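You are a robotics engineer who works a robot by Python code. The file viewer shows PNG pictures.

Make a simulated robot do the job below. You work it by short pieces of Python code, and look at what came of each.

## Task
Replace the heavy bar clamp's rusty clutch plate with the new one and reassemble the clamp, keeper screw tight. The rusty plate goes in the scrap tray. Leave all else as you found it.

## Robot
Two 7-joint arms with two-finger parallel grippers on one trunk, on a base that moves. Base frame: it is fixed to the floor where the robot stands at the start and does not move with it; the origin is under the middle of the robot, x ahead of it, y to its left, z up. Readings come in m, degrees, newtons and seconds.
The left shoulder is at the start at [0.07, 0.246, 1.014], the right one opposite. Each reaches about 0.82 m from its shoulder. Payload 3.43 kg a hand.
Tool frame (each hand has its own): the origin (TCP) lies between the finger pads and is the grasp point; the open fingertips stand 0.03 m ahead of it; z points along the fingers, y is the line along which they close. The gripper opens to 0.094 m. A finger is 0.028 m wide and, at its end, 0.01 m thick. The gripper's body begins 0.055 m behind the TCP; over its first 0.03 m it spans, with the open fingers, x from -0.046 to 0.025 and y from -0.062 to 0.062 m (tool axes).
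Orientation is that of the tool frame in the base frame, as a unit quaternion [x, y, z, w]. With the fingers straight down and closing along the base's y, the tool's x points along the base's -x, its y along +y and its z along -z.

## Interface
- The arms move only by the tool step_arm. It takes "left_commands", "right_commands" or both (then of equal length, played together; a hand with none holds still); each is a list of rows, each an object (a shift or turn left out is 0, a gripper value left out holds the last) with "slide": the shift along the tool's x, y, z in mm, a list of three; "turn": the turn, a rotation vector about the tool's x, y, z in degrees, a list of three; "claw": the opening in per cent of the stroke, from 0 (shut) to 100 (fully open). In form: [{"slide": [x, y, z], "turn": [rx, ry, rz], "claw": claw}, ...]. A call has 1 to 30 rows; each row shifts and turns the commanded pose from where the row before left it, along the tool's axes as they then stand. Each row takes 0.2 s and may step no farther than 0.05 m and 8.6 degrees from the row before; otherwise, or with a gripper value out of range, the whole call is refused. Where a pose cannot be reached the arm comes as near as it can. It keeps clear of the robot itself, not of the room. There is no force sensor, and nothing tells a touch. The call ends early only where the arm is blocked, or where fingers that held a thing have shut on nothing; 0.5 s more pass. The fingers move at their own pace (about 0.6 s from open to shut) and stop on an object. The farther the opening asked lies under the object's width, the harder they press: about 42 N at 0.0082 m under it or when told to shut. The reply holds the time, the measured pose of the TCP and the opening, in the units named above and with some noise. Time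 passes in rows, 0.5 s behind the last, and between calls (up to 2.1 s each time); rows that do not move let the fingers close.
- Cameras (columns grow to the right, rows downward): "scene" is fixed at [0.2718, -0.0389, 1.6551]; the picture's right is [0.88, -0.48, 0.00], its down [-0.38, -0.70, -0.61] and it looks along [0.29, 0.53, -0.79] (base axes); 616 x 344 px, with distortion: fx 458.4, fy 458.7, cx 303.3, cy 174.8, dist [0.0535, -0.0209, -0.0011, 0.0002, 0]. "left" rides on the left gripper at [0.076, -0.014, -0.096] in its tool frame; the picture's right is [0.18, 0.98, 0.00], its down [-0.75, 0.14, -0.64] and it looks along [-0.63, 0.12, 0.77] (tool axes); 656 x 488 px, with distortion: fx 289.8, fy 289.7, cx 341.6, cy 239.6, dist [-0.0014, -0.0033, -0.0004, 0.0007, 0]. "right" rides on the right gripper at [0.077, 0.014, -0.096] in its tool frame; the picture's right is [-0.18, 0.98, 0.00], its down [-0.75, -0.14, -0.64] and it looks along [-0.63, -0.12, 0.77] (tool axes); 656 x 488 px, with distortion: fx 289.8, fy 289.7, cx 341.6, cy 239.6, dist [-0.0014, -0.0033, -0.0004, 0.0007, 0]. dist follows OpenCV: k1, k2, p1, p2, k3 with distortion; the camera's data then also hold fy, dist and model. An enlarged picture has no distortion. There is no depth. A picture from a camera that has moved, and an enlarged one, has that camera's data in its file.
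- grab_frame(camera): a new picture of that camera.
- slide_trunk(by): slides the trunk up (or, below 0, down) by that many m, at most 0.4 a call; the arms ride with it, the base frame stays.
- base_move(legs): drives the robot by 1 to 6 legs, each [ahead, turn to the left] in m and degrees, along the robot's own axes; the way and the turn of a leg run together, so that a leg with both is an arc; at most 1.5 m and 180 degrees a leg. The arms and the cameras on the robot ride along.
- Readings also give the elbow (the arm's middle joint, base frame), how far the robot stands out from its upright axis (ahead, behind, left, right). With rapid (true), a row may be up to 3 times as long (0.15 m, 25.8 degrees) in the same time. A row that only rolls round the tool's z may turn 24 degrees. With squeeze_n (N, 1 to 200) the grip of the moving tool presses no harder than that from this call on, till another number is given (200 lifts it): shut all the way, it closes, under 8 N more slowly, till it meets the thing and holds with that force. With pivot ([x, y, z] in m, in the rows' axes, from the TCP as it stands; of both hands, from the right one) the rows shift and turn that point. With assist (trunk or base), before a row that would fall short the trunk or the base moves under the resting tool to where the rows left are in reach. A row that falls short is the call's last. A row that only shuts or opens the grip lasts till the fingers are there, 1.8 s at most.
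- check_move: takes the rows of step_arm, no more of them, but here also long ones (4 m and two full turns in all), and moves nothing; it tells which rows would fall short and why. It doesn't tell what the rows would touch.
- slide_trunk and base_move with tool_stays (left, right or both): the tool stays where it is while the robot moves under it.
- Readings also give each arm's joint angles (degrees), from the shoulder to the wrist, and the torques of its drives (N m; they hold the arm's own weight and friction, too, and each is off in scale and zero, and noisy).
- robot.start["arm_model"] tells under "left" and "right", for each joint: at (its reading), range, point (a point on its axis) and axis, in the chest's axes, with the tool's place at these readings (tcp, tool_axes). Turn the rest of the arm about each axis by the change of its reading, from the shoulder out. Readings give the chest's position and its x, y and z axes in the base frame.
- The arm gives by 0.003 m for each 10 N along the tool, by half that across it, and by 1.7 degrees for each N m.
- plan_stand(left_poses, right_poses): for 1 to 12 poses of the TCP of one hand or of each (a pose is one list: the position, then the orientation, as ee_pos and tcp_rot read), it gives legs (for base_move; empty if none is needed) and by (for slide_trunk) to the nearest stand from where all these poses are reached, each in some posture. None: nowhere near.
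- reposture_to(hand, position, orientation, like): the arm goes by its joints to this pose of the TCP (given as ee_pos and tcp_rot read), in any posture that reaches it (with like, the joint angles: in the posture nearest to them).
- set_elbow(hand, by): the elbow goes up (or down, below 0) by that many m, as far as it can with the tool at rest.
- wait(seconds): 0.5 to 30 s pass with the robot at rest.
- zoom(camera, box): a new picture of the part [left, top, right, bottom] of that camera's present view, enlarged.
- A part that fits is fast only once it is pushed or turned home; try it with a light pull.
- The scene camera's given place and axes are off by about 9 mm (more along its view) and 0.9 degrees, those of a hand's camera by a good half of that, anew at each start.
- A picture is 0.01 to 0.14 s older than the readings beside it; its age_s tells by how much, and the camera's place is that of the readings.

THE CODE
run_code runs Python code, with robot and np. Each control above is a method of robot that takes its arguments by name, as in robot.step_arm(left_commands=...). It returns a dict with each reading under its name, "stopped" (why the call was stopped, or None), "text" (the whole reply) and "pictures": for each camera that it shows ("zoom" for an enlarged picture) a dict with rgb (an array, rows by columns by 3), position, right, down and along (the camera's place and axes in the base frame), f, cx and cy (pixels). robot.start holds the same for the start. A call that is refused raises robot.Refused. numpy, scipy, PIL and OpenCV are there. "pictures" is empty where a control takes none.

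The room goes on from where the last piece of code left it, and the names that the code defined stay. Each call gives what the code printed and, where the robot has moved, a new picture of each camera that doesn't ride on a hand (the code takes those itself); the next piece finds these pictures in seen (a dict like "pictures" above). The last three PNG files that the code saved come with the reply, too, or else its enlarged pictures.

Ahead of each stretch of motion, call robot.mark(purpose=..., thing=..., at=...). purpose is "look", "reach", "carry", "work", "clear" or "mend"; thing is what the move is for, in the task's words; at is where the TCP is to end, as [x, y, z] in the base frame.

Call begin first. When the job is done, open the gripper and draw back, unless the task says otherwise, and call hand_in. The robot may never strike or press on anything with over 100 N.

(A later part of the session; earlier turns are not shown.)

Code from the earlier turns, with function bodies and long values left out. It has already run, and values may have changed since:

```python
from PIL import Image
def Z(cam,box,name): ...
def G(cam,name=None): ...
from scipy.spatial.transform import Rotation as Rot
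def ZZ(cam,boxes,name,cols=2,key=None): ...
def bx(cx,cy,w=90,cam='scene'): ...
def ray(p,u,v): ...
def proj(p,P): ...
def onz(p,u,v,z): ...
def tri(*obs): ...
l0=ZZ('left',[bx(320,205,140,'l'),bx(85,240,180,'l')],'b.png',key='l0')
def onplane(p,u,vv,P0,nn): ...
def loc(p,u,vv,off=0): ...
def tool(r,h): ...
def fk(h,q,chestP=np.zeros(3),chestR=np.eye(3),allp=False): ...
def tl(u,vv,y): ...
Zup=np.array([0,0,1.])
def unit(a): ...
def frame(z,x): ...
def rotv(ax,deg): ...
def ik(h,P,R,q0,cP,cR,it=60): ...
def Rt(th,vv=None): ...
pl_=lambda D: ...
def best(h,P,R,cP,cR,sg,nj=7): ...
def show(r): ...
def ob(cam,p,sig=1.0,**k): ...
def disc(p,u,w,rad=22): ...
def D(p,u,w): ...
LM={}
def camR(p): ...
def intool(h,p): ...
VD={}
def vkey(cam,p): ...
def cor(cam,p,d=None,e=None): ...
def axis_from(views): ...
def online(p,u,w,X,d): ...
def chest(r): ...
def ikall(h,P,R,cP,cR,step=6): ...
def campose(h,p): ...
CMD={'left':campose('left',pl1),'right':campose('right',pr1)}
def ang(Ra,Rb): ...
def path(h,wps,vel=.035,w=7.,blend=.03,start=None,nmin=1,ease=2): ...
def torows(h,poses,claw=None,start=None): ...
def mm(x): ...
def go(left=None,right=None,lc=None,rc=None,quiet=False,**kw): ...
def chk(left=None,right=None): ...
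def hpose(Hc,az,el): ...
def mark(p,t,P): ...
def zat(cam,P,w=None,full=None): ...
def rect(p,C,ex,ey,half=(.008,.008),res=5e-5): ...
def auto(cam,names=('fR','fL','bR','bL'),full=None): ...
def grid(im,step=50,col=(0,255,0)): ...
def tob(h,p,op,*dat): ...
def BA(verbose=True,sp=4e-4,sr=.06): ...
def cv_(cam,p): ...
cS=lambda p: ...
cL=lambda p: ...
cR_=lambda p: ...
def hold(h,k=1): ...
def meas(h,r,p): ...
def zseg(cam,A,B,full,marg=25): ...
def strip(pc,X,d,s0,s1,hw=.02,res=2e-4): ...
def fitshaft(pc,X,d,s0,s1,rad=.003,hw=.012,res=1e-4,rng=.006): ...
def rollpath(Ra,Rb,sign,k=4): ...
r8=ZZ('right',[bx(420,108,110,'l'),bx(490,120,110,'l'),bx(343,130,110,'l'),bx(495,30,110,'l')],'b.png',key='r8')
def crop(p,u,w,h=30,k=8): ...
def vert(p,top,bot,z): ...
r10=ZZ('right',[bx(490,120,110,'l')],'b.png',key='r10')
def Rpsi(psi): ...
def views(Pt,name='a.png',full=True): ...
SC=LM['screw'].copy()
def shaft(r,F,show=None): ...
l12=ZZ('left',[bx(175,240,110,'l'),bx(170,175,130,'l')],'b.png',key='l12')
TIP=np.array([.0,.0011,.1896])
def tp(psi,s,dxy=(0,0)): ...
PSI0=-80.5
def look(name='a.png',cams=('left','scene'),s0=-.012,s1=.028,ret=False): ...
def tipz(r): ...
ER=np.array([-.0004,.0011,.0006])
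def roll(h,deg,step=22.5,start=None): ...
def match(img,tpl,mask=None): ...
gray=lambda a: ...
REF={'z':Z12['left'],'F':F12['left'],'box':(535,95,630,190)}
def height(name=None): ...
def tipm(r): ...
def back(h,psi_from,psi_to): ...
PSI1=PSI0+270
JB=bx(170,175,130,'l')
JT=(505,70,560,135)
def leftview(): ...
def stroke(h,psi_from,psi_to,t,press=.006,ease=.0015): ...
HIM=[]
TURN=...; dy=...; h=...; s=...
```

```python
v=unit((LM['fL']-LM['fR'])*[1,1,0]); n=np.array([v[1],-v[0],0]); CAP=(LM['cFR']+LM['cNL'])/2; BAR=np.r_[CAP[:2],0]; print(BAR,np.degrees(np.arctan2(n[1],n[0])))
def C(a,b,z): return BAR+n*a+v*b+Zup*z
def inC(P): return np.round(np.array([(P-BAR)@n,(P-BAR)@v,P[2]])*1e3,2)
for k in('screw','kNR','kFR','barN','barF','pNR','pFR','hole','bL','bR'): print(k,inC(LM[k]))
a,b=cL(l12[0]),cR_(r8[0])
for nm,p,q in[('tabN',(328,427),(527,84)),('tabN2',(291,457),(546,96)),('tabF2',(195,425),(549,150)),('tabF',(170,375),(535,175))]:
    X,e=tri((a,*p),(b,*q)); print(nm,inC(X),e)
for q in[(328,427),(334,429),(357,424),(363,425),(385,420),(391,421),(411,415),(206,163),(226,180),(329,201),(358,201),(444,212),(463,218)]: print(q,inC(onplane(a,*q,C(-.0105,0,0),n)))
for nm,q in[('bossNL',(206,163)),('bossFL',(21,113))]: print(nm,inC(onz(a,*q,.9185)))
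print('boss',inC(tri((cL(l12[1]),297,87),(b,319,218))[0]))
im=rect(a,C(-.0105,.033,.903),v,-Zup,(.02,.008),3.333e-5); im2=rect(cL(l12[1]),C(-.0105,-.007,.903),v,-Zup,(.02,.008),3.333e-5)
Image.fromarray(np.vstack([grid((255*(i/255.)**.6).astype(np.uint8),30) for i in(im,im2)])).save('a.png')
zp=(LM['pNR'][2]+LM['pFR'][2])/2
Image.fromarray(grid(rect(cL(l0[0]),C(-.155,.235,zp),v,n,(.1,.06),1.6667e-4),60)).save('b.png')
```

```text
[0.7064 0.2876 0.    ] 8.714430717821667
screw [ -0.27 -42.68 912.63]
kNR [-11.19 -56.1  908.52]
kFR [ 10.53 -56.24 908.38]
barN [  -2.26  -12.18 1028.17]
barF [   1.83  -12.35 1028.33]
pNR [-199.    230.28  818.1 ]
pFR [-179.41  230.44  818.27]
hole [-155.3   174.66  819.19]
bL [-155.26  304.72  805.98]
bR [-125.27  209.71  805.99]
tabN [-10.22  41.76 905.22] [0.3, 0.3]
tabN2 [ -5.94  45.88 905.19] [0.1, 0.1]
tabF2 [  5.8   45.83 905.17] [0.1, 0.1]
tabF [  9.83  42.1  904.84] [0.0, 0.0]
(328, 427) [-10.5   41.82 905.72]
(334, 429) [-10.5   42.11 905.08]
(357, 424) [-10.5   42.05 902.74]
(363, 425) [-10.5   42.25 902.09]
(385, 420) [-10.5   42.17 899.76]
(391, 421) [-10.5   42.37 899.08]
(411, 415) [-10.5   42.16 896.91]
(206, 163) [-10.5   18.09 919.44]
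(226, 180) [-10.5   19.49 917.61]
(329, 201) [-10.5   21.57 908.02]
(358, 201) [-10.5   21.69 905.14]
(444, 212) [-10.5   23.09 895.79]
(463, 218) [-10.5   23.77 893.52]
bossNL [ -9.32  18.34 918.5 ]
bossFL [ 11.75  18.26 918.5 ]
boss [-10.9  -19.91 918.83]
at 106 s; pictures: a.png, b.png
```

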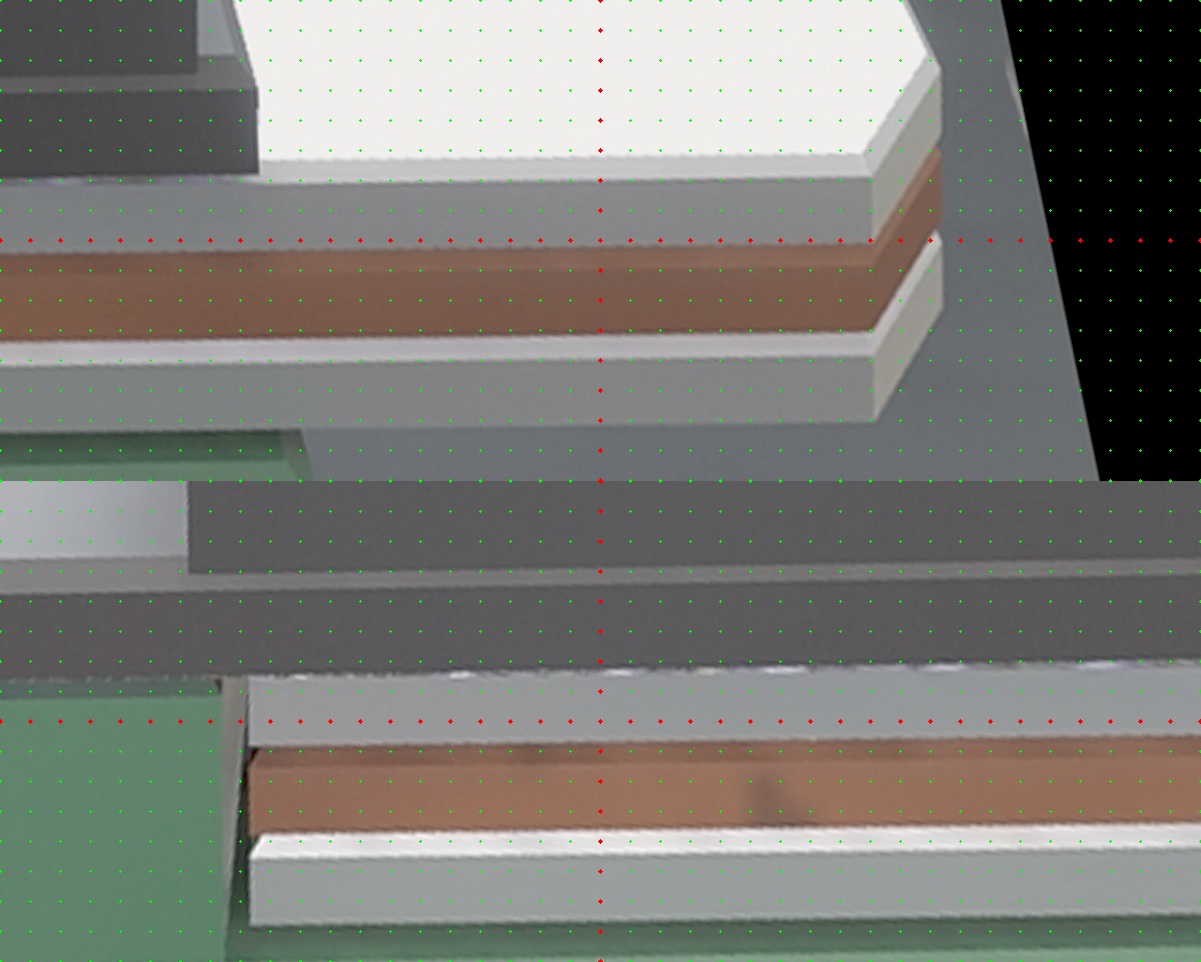

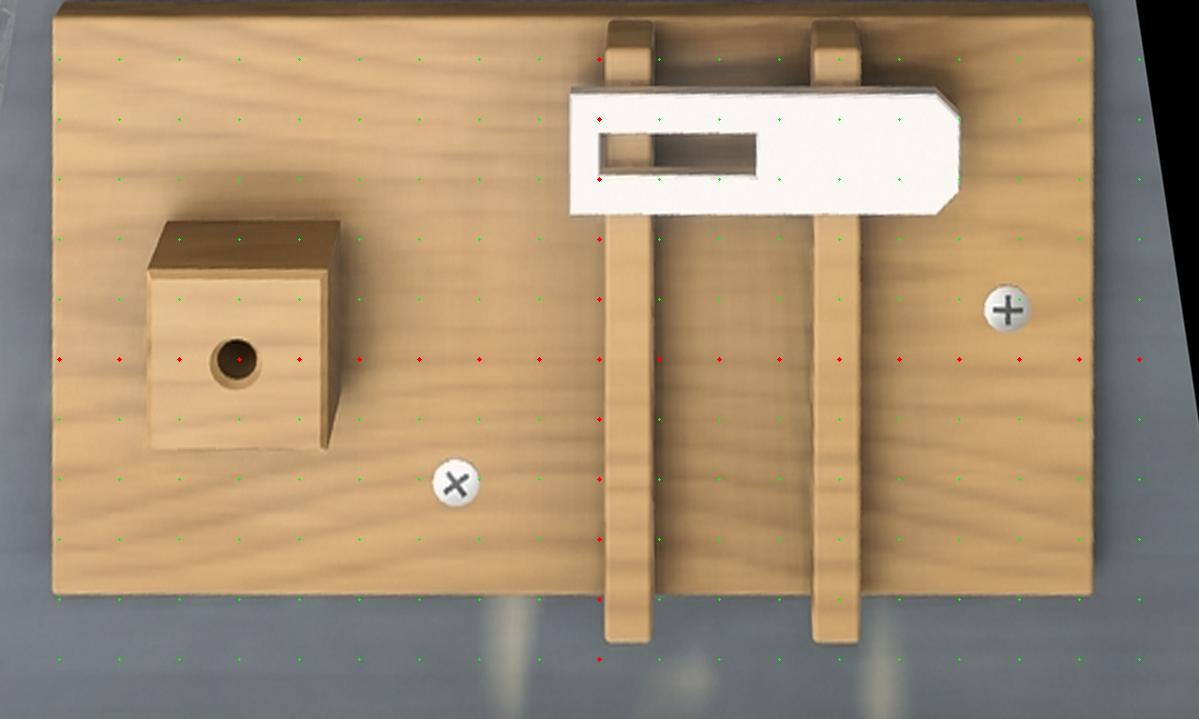

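```python
up=unit(LM['ib2']-LM['ib3']); print(inC(LM['ib1']),np.degrees(np.arcsin(up[2])))
up=n*.5+Zup*.866; B0=LM['ib1']-v*.009-up*.012
PTS={'bar':np.array([C(a,b,z) for a in(-.003,.003) for b in(-.0125,0,.0125) for z in np.arange(.92,1.0305,.005)]),
'handle':np.array([C(.014*np.cos(t),-.0925+.014*np.sin(t),z) for t in np.arange(0,6.28,.6) for z in np.arange(.91,1.013,.006)]),
'board':np.array([B0+v*b+up*s for b in np.arange(0,.43,.015) for s in np.arange(0,.32,.01)])}
BOX={'fing+':((-.014,.012,-.055),(.014,.036,.03)),'fing-':((-.014,-.036,-.055),(.014,-.012,.03)),'body':((-.027,-.057,-.112),(.027,.057,-.055)),'block':((-.052,-.03,-.11),(0,.03,-.055)),'ring':((-.045,-.045,-.2),(.045,.045,-.11)),'cam':((.06,-.034,-.135),(.108,.002,-.091)),'brk':((.03,-.025,-.135),(.08,.003,-.104)),'wrist':((-.085,-.085,-.26),(.085,.085,-.16))}
def clear(poses):
    out={}
    for k,pts in PTS.items():
        bst=(9,)
        for i,(P,R) in enumerate(poses):
            q=(pts-P)@R
            for b,(lo,hi) in BOX.items():
                dd=np.linalg.norm(np.maximum(0,np.maximum(np.array(lo)-q,q-np.array(hi))),axis=1).min()
                if dd<bst[0]: bst=(round(float(dd),4),b,i)
        out[k]=bst
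    return out
CORN=np.array([-.014,0,.03])
def cp(a,b,z,th): R=Rt(th); return C(a,b,z)-R@CORN,R
KG=cp(0,.018,.9075,23); print(clear([KG]),clear([cp(0,.041,.903,12)]),clear([cp(0,.041,.900,13)]),clear([cp(0,.041,.900,15)]))
Lpath=path('left',[cp(-.065,.055,.945,23),cp(0,.058,.955,23),cp(0,.02,.928,23)],blend=.018,vel=.03); print(clear(Lpath))
Rp_=frame([0,.42,-.906],[-1,-.1,0]); Rpark=(np.array([.68,.04,1.09]),Rp_); Rs=rollpath(CMD['right'][1],Rp_,0,4)
Rpath=path('right',[(SC+[-.012,-.003,.06]-Rpsi(PSI1)@TIP,None),(np.array([.672,.205,.975])-Rs[1]@TIP,Rs[1]),Rpark],blend=.03)
print('tip-handle',min(np.linalg.norm(((P+R@TIP*s)-C(0,-.0925,0))[:2]) for P,R in Rpath for s in(1,.8)))
Lpath=hold('left',4)+Lpath; chk(Lpath,Rpath)
```

```text
[-59.13 120.39 811.2 ] 59.57065529154424
{'bar': (0.002, 'body', 0), 'handle': (0.0632, 'cam', 0), 'board': (0.0, 'wrist', 0)} {'bar': (0.0061, 'body', 0), 'handle': (0.0432, 'cam', 0), 'board': (0.0081, 'wrist', 0)} {'bar': (0.006, 'cam', 0), 'handle': (0.0437, 'cam', 0), 'board': (0.0055, 'wrist', 0)} {'bar': (0.0061, 'cam', 0), 'handle': (0.0494, 'cam', 0), 'board': (0.0049, 'wrist', 0)}
{'bar': (0.0037, 'body', 9), 'handle': (0.0736, 'fing+', 9), 'board': (0.0083, 'wrist', 9)}
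tip-handle 0.041985384860621075
14 rows: every row is in reach
at 106 s; pictures: scene
```

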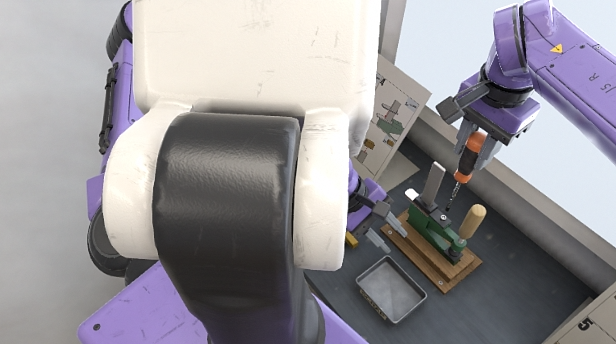

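```python
BOX['wrist']=((-.06,-.065,-.25),(.06,.065,-.15))
KG=cp(0,.018,.9075,28)
Lpath=path('left',[cp(-.065,.052,.945,28),cp(0,.055,.95,28),cp(0,.022,.926,28)],blend=.018,vel=.03); print(clear(Lpath+[KG]))
Lpath=hold('left',4)+Lpath; chk(Lpath+[KG])
mark('reach','keeper',KG[0])
r=go(left=Lpath,right=Rpath)
F14,Z14=views(C(0,.008,.918))
```

```text
{'bar': (0.009, 'fing-', 9), 'handle': (0.0727, 'fing+', 9), 'board': (0.0101, 'wrist', 9)}
14 rows: every row is in reach
t 109.4 stopped None chest [0.2473, 0.0403, 1.1792]
left [0.702, 0.3109, 0.9595] [0.737, -0.632, 0.185, 0.156] open 0.0331 
   q [115.5, 36.8, 47.9, 94.9, -25.0, -58.5, 125.4] tau [16.53, -1.6, 8.24, -1.86, 0.27, 0.35, 0.06] elb [0.4049, 0.5137, 1.2663]
right [0.6835, 0.04, 1.0894] [-0.047, 0.975, 0.215, 0.009] open 0.0282 
   q [130.4, 61.8, 62.8, 127.4, 94.9, 73.3, -128.6] tau [11.41, -4.54, 8.22, -2.63, -0.13, -0.77, 0.11] elb [0.5901, -0.3615, 1.2713]
EXTRA ["left joints allow a turn about the tool's z of: [330.0, -100.0]", "right joints allow a turn about the tool's z of: [300.0, -40.0]"]
  err left [-0.8 -0.2  0.4] [ 0.04 -0.22  0.11] open 0.0331
  err right [ 3.5 -0.  -0.6] [-0.01  0.01  0.34] open 0.0282
at 109 s; pictures: scene, a.png
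```

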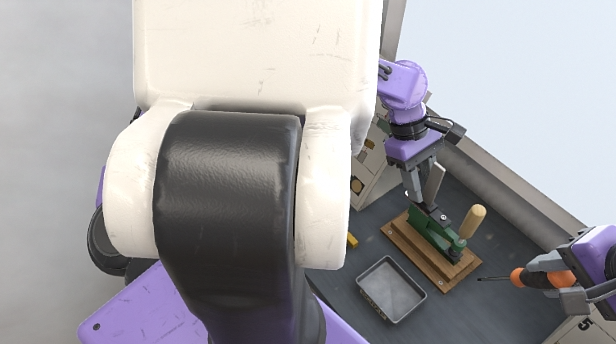

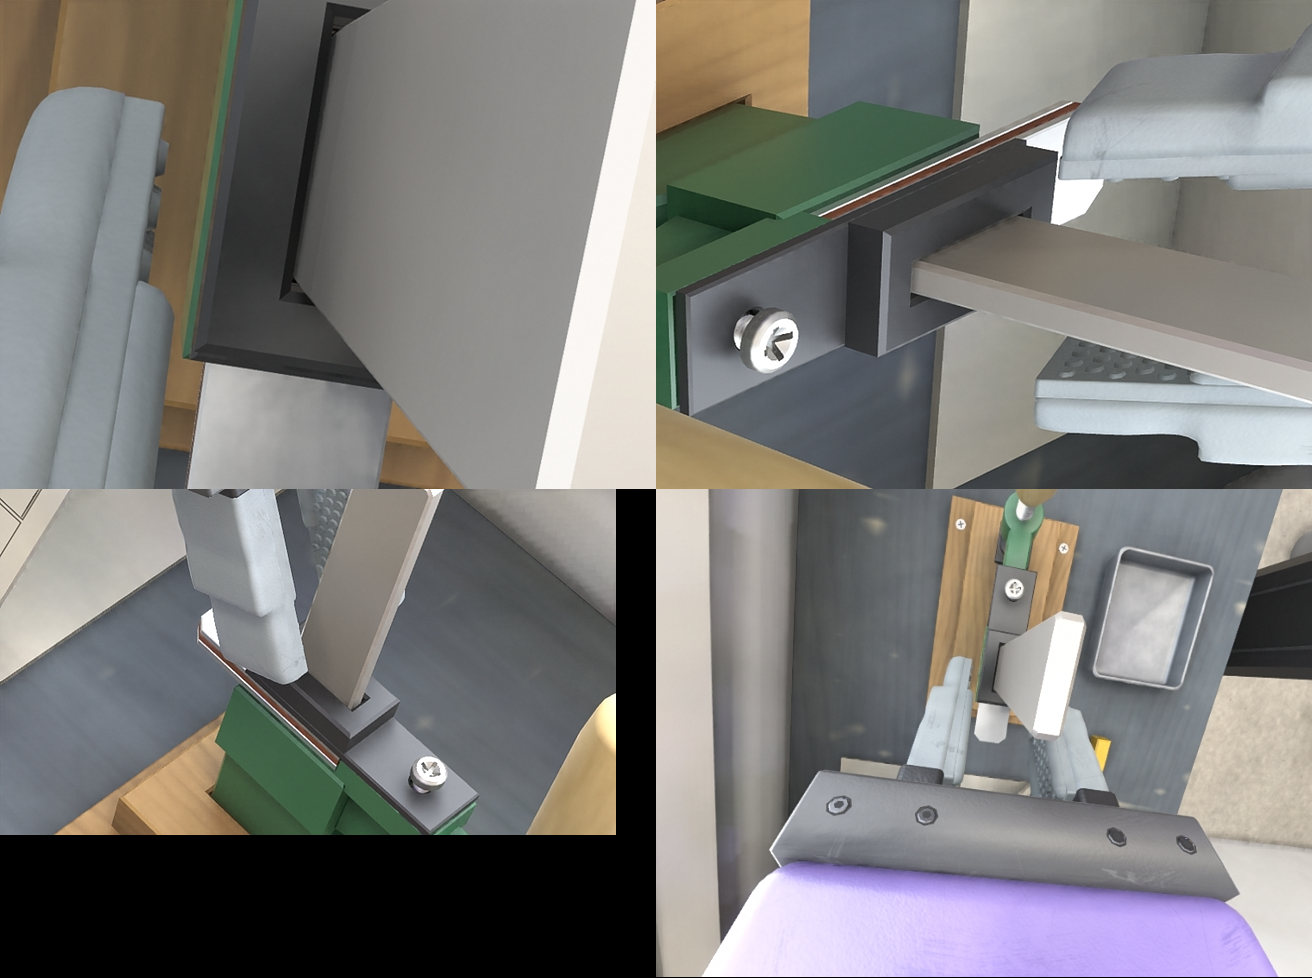

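```python
LM['fR2']=onz(cor('left',F14['left']),305,35,LM['fR'][2]); auto('left',('fR','fR2'),F14['left']); auto('right',('fR','fL'),F14['right'])
l14=ZZ('left',[bx(357,112,130,'l'),bx(400,185,190,'l'),bx(335,225,110,'l')],'b.png',key='l14')
BA(['screw'],5e-4,.06)
def hp(h,p): return campose(h,cor(h,p,VD[vkey(h,p)]))
def rep(p,th):
    P,R=hp('left',p); print('low corner',inC(P+R@CORN),'cmd',inC(CMD['left'][0]+CMD['left'][1]@CORN),'rot err(n,v,z)',np.round(np.array([n,v,Zup])@np.degrees(Rot.from_matrix(R@Rt(th).T).as_rotvec()),2))
rep(F14['left'],28)
im=rect(cL(l14[0]),C(0,-.03,.9085),v,n,(.03,.015),5e-5); im2=rect(cL(Z14['left']),C(0,0,.9185),v,n,(.03,.015),5e-5)
gam=lambda i,g=.6:(255*(i/255.)**g).astype(np.uint8)
Image.fromarray(np.vstack([grid(gam(i),20) for i in(im,im2)])).save('a.png')
```

```text
auto left [('fR', [0.09, 0.34]), ('fR2', [0.22, 0.25])]
auto right [('fR', [-0.77, 2.36]), ('fL', [-0.92, 3.09])]
scene [-6.13 -5.24  4.89] [-0.51 -0.29  0.12] sd [2.04 1.84 1.07]
left [-2.14 -0.21 -5.26] [-0.14  0.1  -0.58] sd [0.11 0.34 0.55]
right [0.59 0.27 3.99] [-0.02 -0.18  0.39] sd [0.1  0.34 0.55]
finger [0.0135 0.0481 0.0294] [0.0137 0.0619 0.0001]
screw [0.7125 0.2454 0.9129] [0.2 0.2 0.6]
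cost 180.6 rms 0.56 []
low corner [ -0.17  22.23 926.09] cmd [  0.  22. 926.] rot err(n,v,z) [ 0.05 -0.29  0.02]
at 109 s; pictures: b.png, a.png
```

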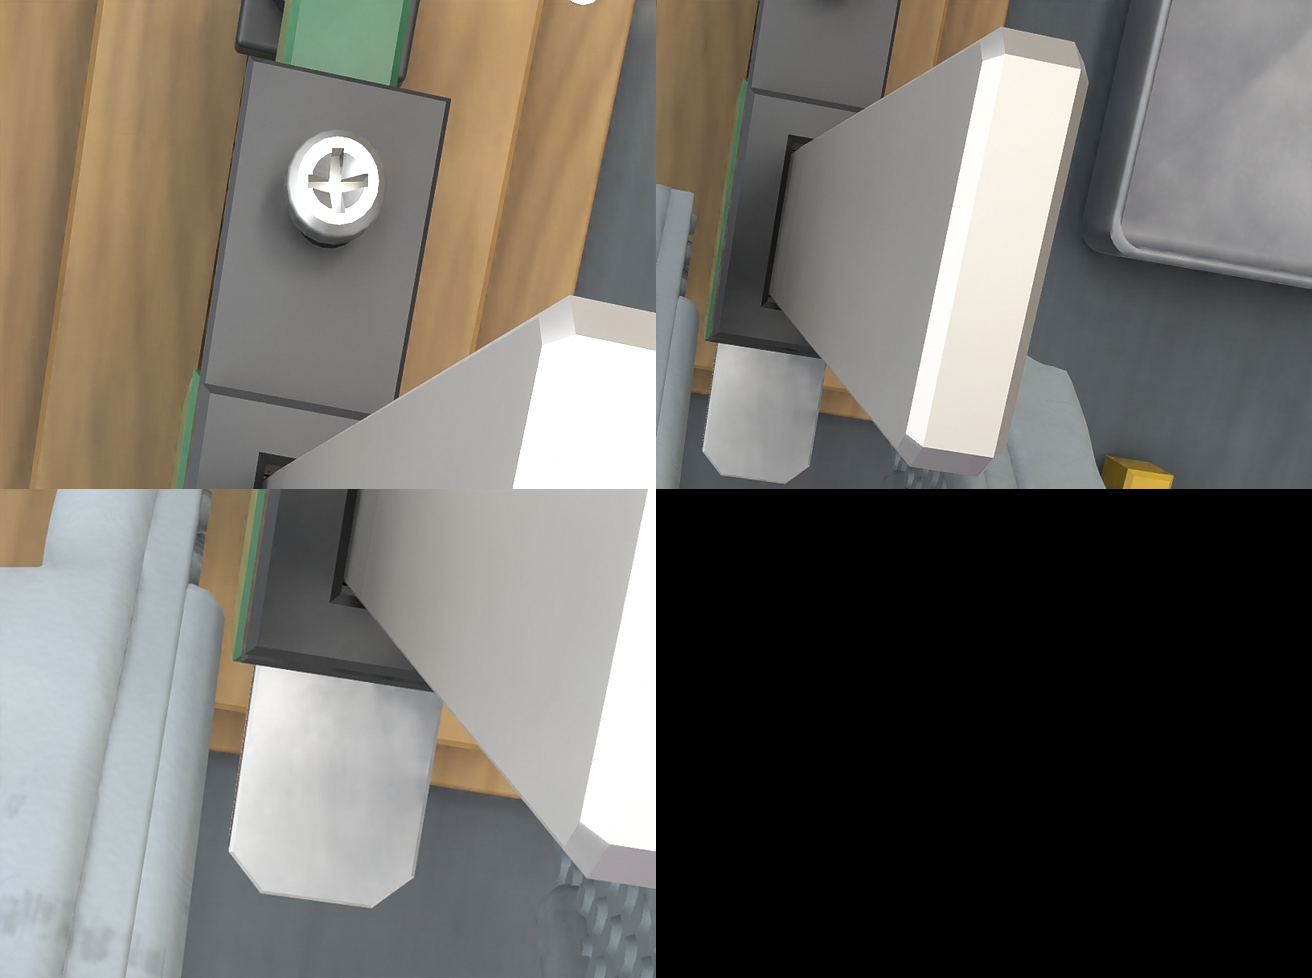

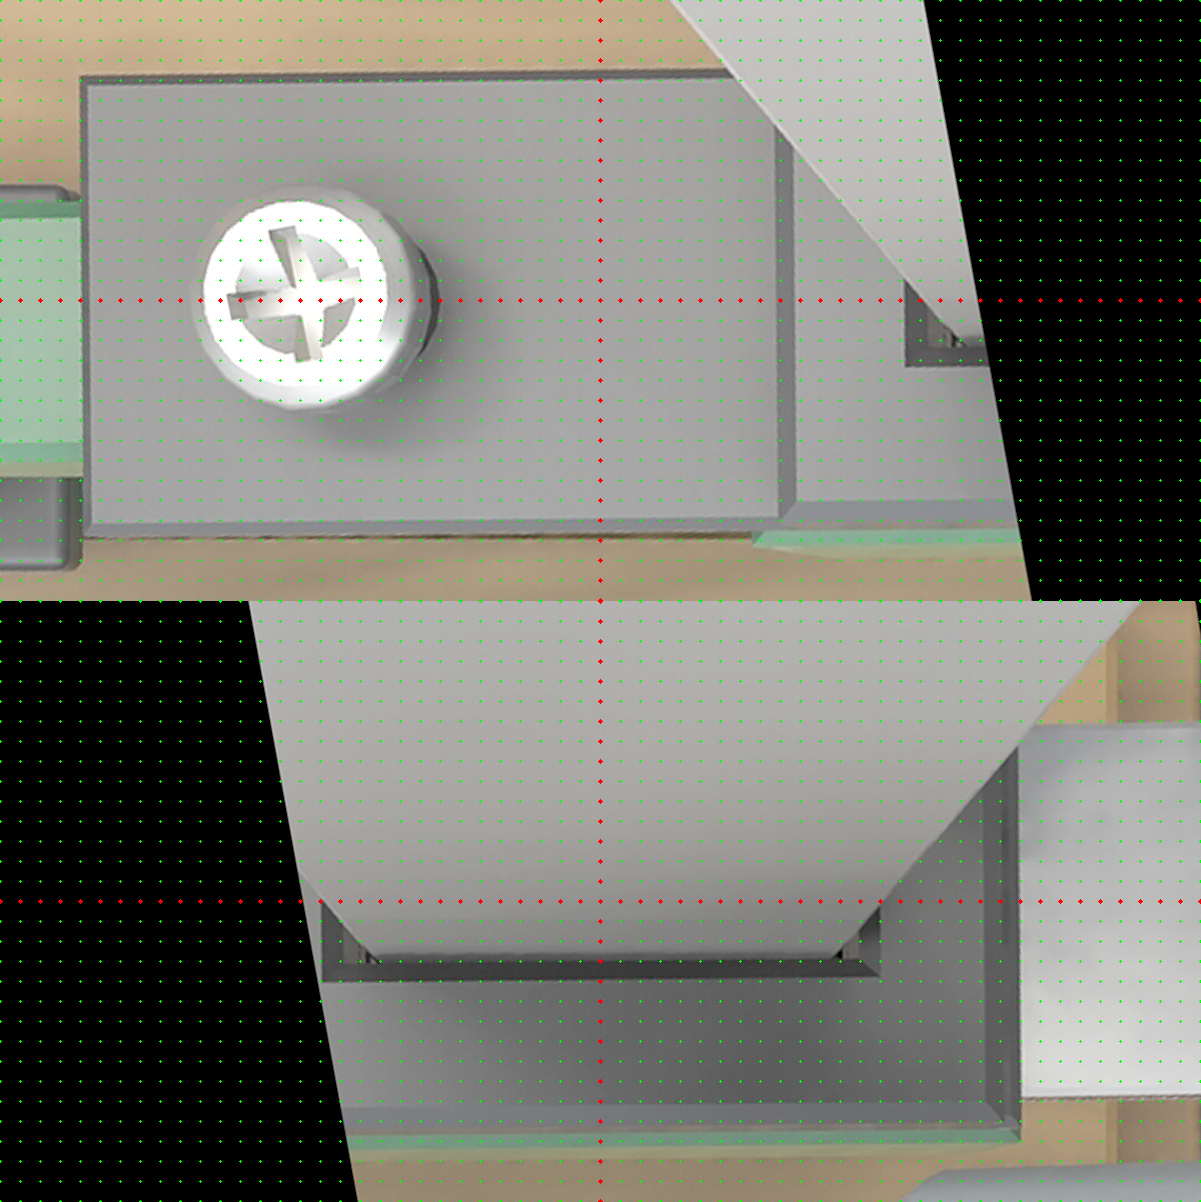

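```python
ob('left',l14[1],3,barF=(348,27),barN=(419,41)); 
r14=ZZ('right',[bx(*proj(cR_(F14['right']),C(0,0,1.03)),110,'l')],'a.png',key='r14')
BA(['barF','barN'],5e-4,.06)
zt_=(LM['barF'][2]+LM['barN'][2])/2
Q=np.array([inC(onz(cL(l14[1]),*q,zt_)) for q in[(348,27),(419,41),(324,474),(259,465)]]); print(Q,Q.mean(0))
Q=np.array([inC(onz(cL(l14[1]),*q,zt_+.0015)) for q in[(345,55),(425,69),(341,458),(267,448)]]); print(Q,Q.mean(0))
Q=np.array([inC(onz(cL(l14[2]),*q,.9053)) for q in[(231,361),(262,401),(372,416),(412,386)]]); print(Q,Q.mean(0))
print(inC(tri((cL(l14[1]),341,458),(cR_(r10[0]),437,250))[0]),inC(tri((cL(l14[1]),425,69),(cR_(r10[0]),327,307))[0]))
rep(F14['left'],28)
```

```text
scene [-6.11 -5.13  4.96] [-0.51 -0.29  0.12] sd [2.04 1.84 1.07]
left [-2.15 -0.27 -5.21] [-0.15  0.1  -0.58] sd [0.11 0.33 0.55]
right [0.59 0.21 4.05] [-0.02 -0.17  0.38] sd [0.1  0.33 0.55]
finger [0.0135 0.0481 0.0295] [0.0137 0.0619 0.0002]
barF [0.7099 0.2758 1.0284] [0.2 0.3 0.6]
barN [0.7059 0.2753 1.0284] [0.2 0.3 0.6]
cost 182.2 rms 0.56 []
[[   1.64  -12.09 1028.39]
 [  -2.39  -12.13 1028.39]
 [  -2.45   12.47 1028.39]
 [   1.53   12.53 1028.39]] [  -0.4175    0.195  1028.39  ]
[[   1.88  -10.38 1029.89]
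 [  -2.55  -10.5  1029.89]
 [  -2.73   11.07 1029.89]
 [   1.66   11.15 1029.89]] [  -0.435    0.335 1029.89 ]
[[  8.79  42.57 905.3 ]
 [  4.83  46.41 905.3 ]
 [ -7.16  46.25 905.3 ]
 [-10.85  42.3  905.3 ]] [ -1.0975  44.3825 905.3   ]
[  -2.41   10.88 1030.84] [  -2.37  -10.43 1030.35]
low corner [ -0.06  22.16 926.01] cmd [  0.  22. 926.] rot err(n,v,z) [ 0.07 -0.27  0.01]
at 109 s; pictures: a.png
```

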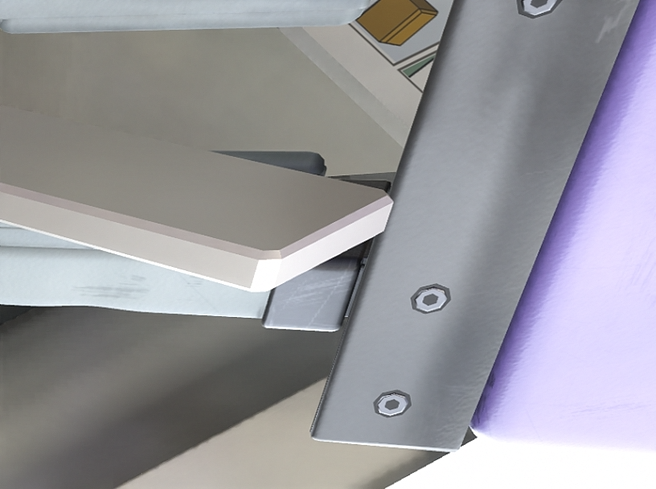

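```python
BAR=C(-.00042,.0002,0); v_old,n_old=v.copy(),n.copy(); v=rotv(Zup,.3)@v; n=np.array([v[1],-v[0],0])
KG=cp(0,.018,.9077,28)
Lpath=[cp(0,.020,.920,28),cp(0,.0185,.912,28),KG,KG,KG]
r=go(left=Lpath,lc={4:0})
F15,Z15=views(C(0,-.005,.912)); k15=ZZ('left',[bx(357,112,130,'l')],'b.png',key='k15')
```

```text
t 111.1 stopped None chest [0.2471, 0.0392, 1.1782]
left [0.704, 0.3077, 0.942] [0.738, -0.63, 0.184, 0.155] open 0.022 
   q [113.1, 36.2, 48.1, 94.6, -26.9, -56.3, 125.3] tau [16.49, -1.41, 8.57, -2.34, 0.35, 0.25, 0.01] elb [0.4128, 0.5126, 1.2592]
right [0.6833, 0.0398, 1.0893] [-0.047, 0.975, 0.215, 0.009] open 0.0282 
   q [130.5, 61.8, 62.9, 127.4, 95.0, 73.4, -128.7] tau [11.87, -5.1, 8.38, -2.77, -0.07, -0.69, 0.12] elb [0.5924, -0.364, 1.2692]
EXTRA ["left joints allow a turn about the tool's z of: [330.0, -100.0]"]
  err left [1.1 0.5 1.2] [ 0.18 -0.15  0.06] open 0.022
at 111 s; pictures: scene, a.png, b.png
```

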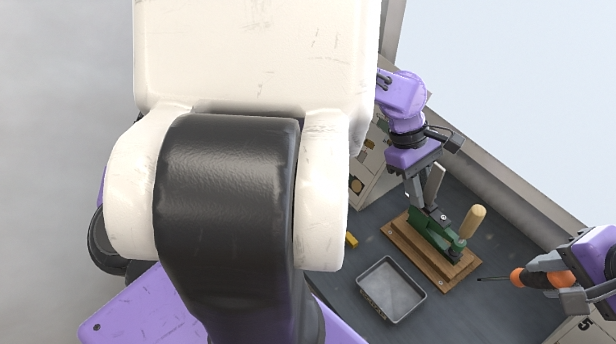

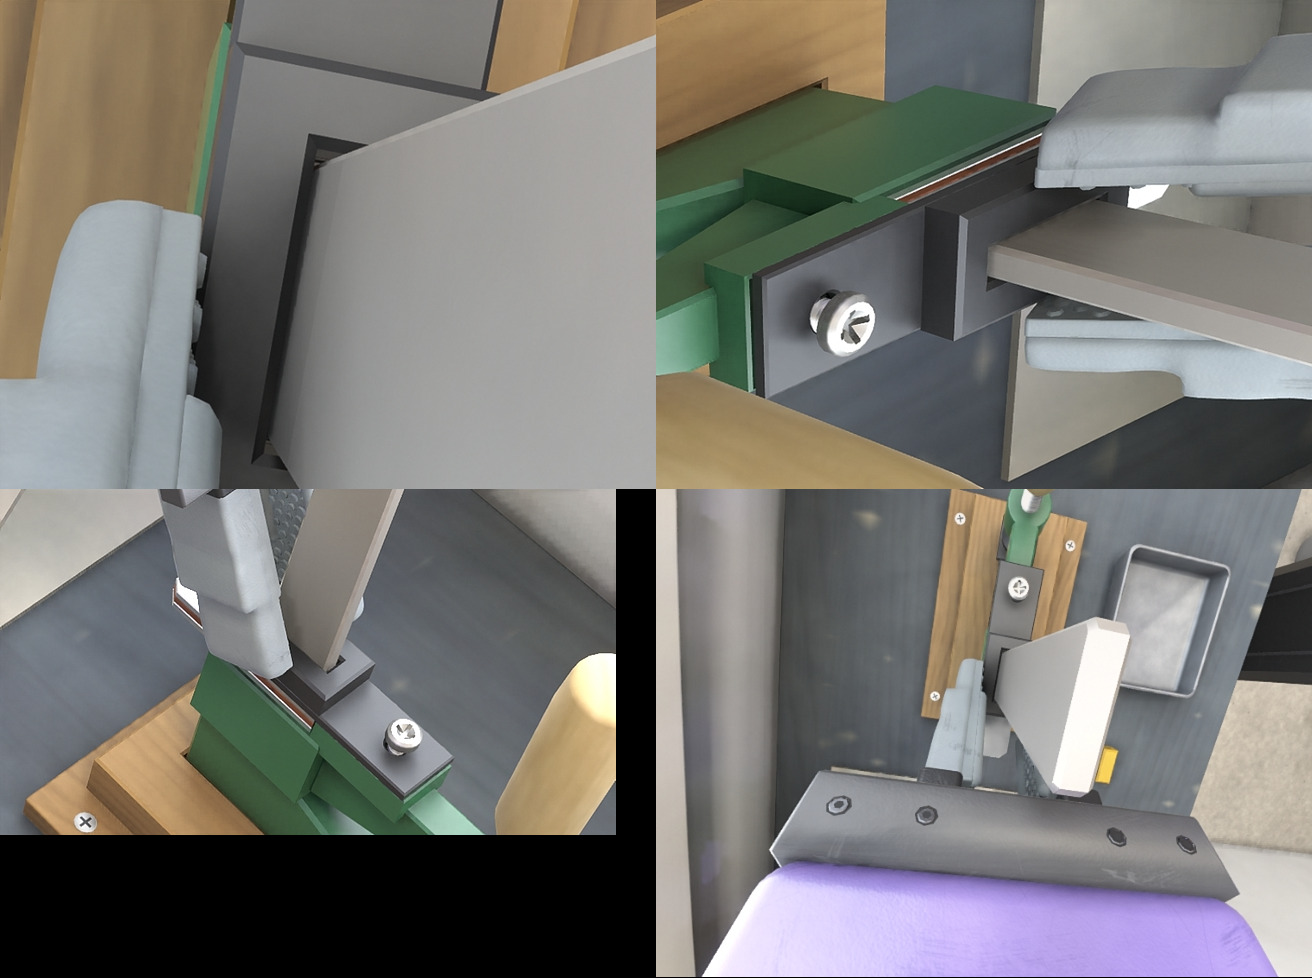

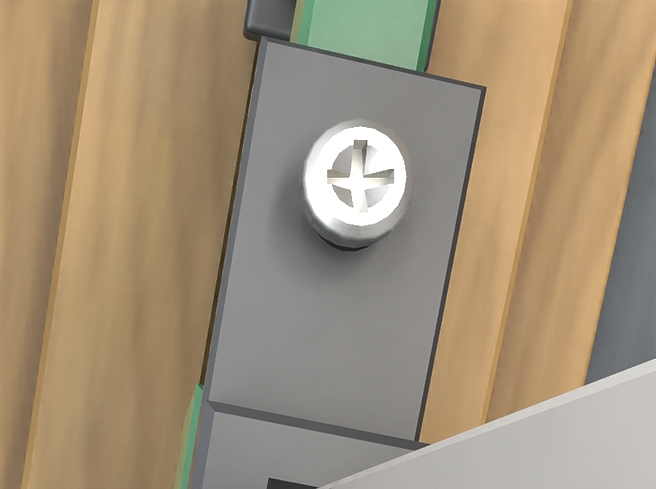

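```python
auto('left',('fR','fR2','fL2'),F15['left']); rk15=r
mark('carry','keeper',cp(0,.018,1.045,28)[0])
r=go(left=[cp(0,.018,.9077+z,28) for z in(.0015,.0035,.0055,.008,.012,.016)])
F16,Z16=views(C(0,-.025,.915)); k16=ZZ('left',[bx(357,112,130,'l')],'b.png',key='k16')
```

```text
auto left [('fR', [-0.69, 0.68]), ('fR2', [-0.78, 0.72]), ('fL2', [-0.9, 0.93])]
t 112.6 stopped None chest [0.2472, 0.0393, 1.1782]
left [0.7025, 0.3075, 0.9564] [0.738, -0.63, 0.184, 0.155] open 0.022 
   q [115.2, 36.5, 48.1, 95.3, -25.7, -57.7, 126.2] tau [17.24, -1.23, 8.65, -2.24, 0.53, 0.21, 0.0] elb [0.404, 0.5135, 1.266]
right [0.6834, 0.0399, 1.0892] [-0.047, 0.975, 0.215, 0.009] open 0.0282 
   q [130.5, 61.8, 62.9, 127.4, 95.0, 73.4, -128.7] tau [12.03, -5.06, 8.45, -2.74, -0.07, -0.66, 0.11] elb [0.5924, -0.364, 1.2692]
EXTRA ["left joints allow a turn about the tool's z of: [330.0, -100.0]"]
  err left [-0.4  0.3 -0.4] [ 0.18 -0.15  0.06] open 0.022
at 113 s; pictures: scene, a.png, b.png
```

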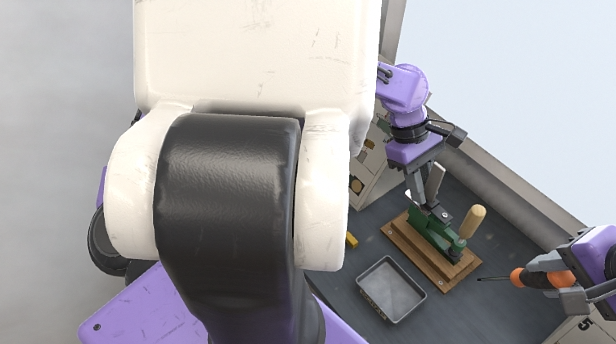

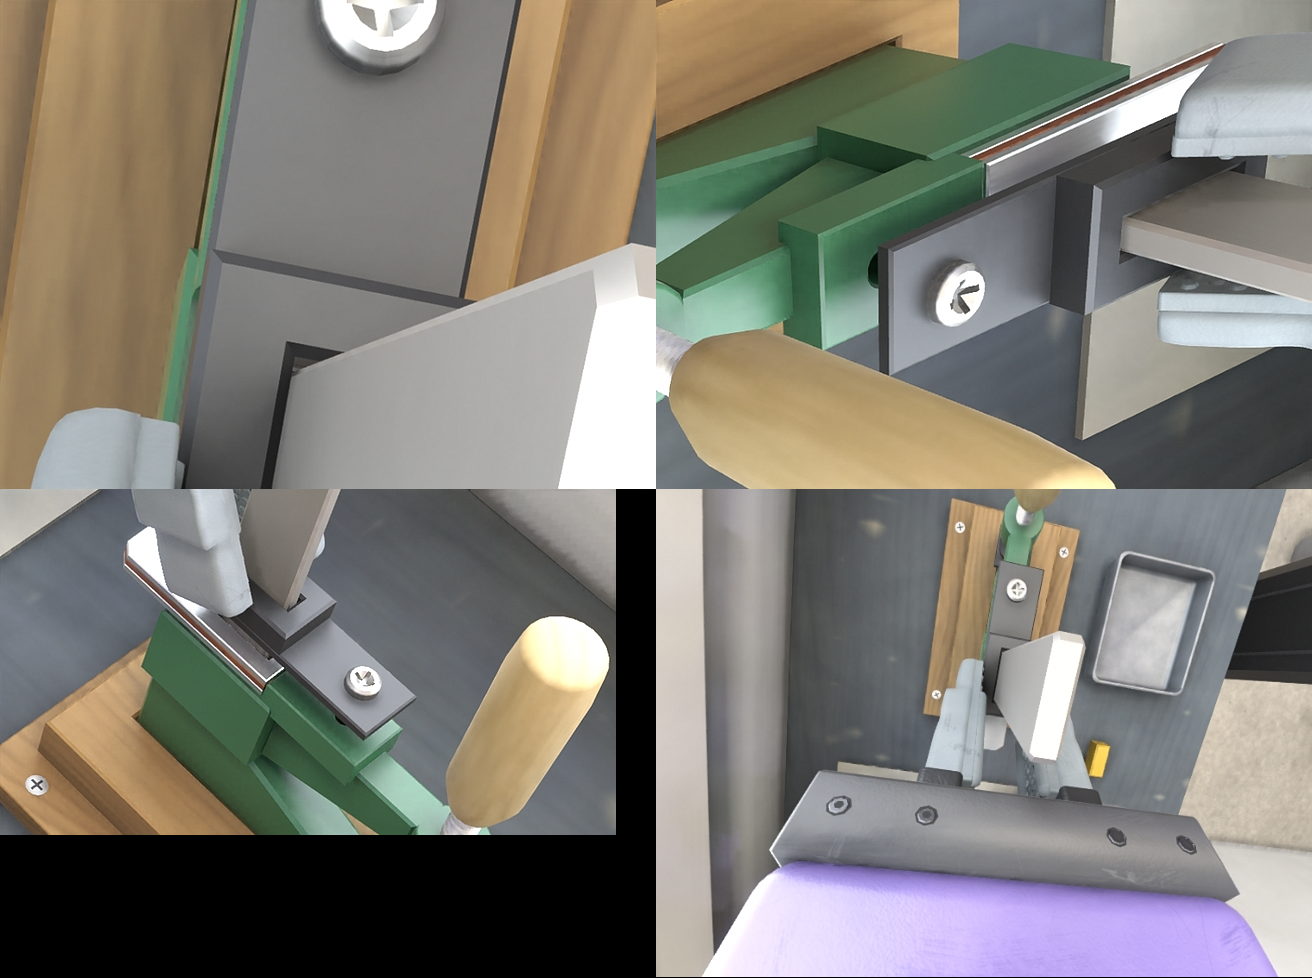

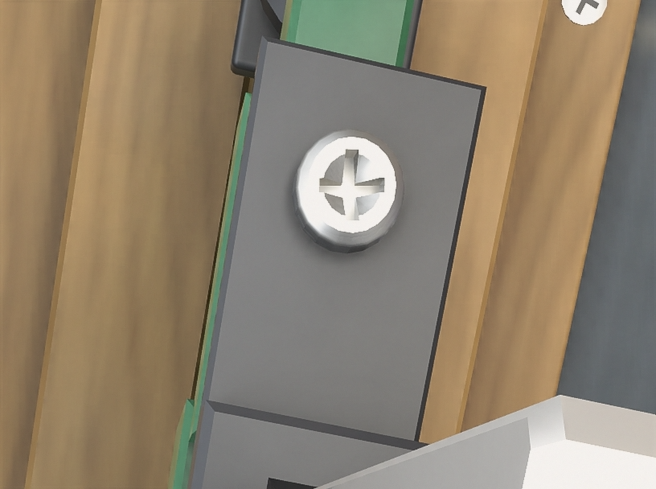

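```python
print({k:inC(LM[k]) for k in('hole','pNR','pFR','bL','bR')})
KN,KV=-.1225,.2875
Lpath=path('left',[cp(0,.018,1.075,28),cp(-.10,.10,1.04,28),cp(KN,KV,.92,28),cp(KN,KV,.829,28)],vel=.024,blend=[.028,.06,.05],ease=3); print(clear(Lpath)); chk(Lpath+[cp(KN,KV,.817,28)])
mark('carry','keeper',cp(KN,KV,.8177,28)[0])
r=go(left=Lpath)
pl17=G('left','a.png'); k17=ZZ('left',[bx(357,112,130,'l')],'b.png',key='k17')
```

```text
{'hole': array([-154.04,  175.29,  819.41]), 'pNR': array([-197.45,  231.13,  818.33]), 'pFR': array([-177.86,  231.19,  818.51]), 'bL': array([-153.33,  305.34,  806.23]), 'bR': array([-123.83,  210.18,  806.23])}
{'bar': (0.0085, 'fing-', 0), 'handle': (0.0729, 'fing+', 0), 'board': (0.0219, 'block', 0)}
28 rows: every row is in reach
t 118.6 stopped None chest [0.2472, 0.0401, 1.1782]
left [0.5395, 0.5558, 0.862] [0.739, -0.63, 0.184, 0.154] open 0.022 
   q [118.0, 73.7, 31.6, 92.4, -30.5, -71.4, 96.5] tau [11.11, -5.81, 8.04, -0.37, 0.36, 0.15, 0.0] elb [0.2419, 0.5833, 1.2025]
right [0.6833, 0.04, 1.0893] [-0.047, 0.975, 0.215, 0.009] open 0.0282 
   q [130.4, 61.8, 62.8, 127.4, 95.0, 73.3, -128.7] tau [11.75, -5.11, 8.41, -2.75, -0.06, -0.7, 0.12] elb [0.5884, -0.3588, 1.2696]
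EXTRA ["left joints allow a turn about the tool's z of: [270.0, -130.0]"]
  err left [-0.2  1.6 -0.1] [ 0.28 -0.2   0.15] open 0.022
at 119 s; pictures: scene, a.png, b.png
```

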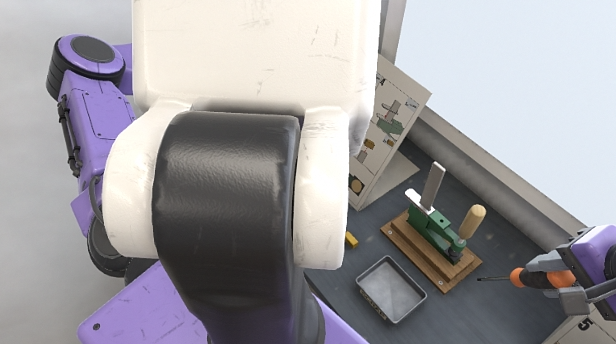

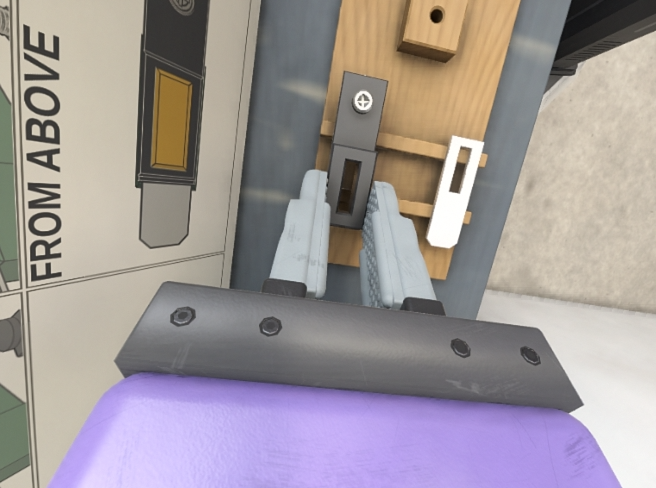

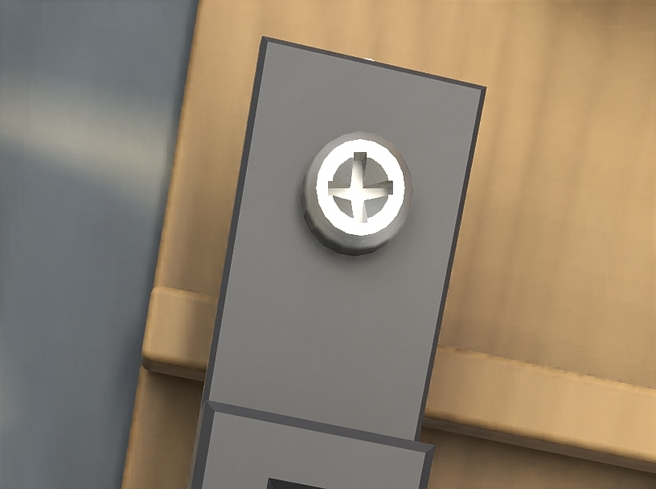

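```python
l17=ZZ('left',[bx(460,165,110,'l'),bx(447,220,110,'l'),bx(432,41,110,'l'),bx(347,190,110,'l')],'a.png',key='l17')
s17=ZZ('scene',[bx(432,210,100)],'b.png',key='s17'); r17=[zat('right',C(0,-.03,.905),full=F16['right']),zat('right',C(0,.025,.905),full=F16['right'])]
Image.fromarray(np.hstack([p['rgb'] for p in r17])).save('c.png')
```

```text
at 119 s; pictures: a.png, b.png, c.png
```

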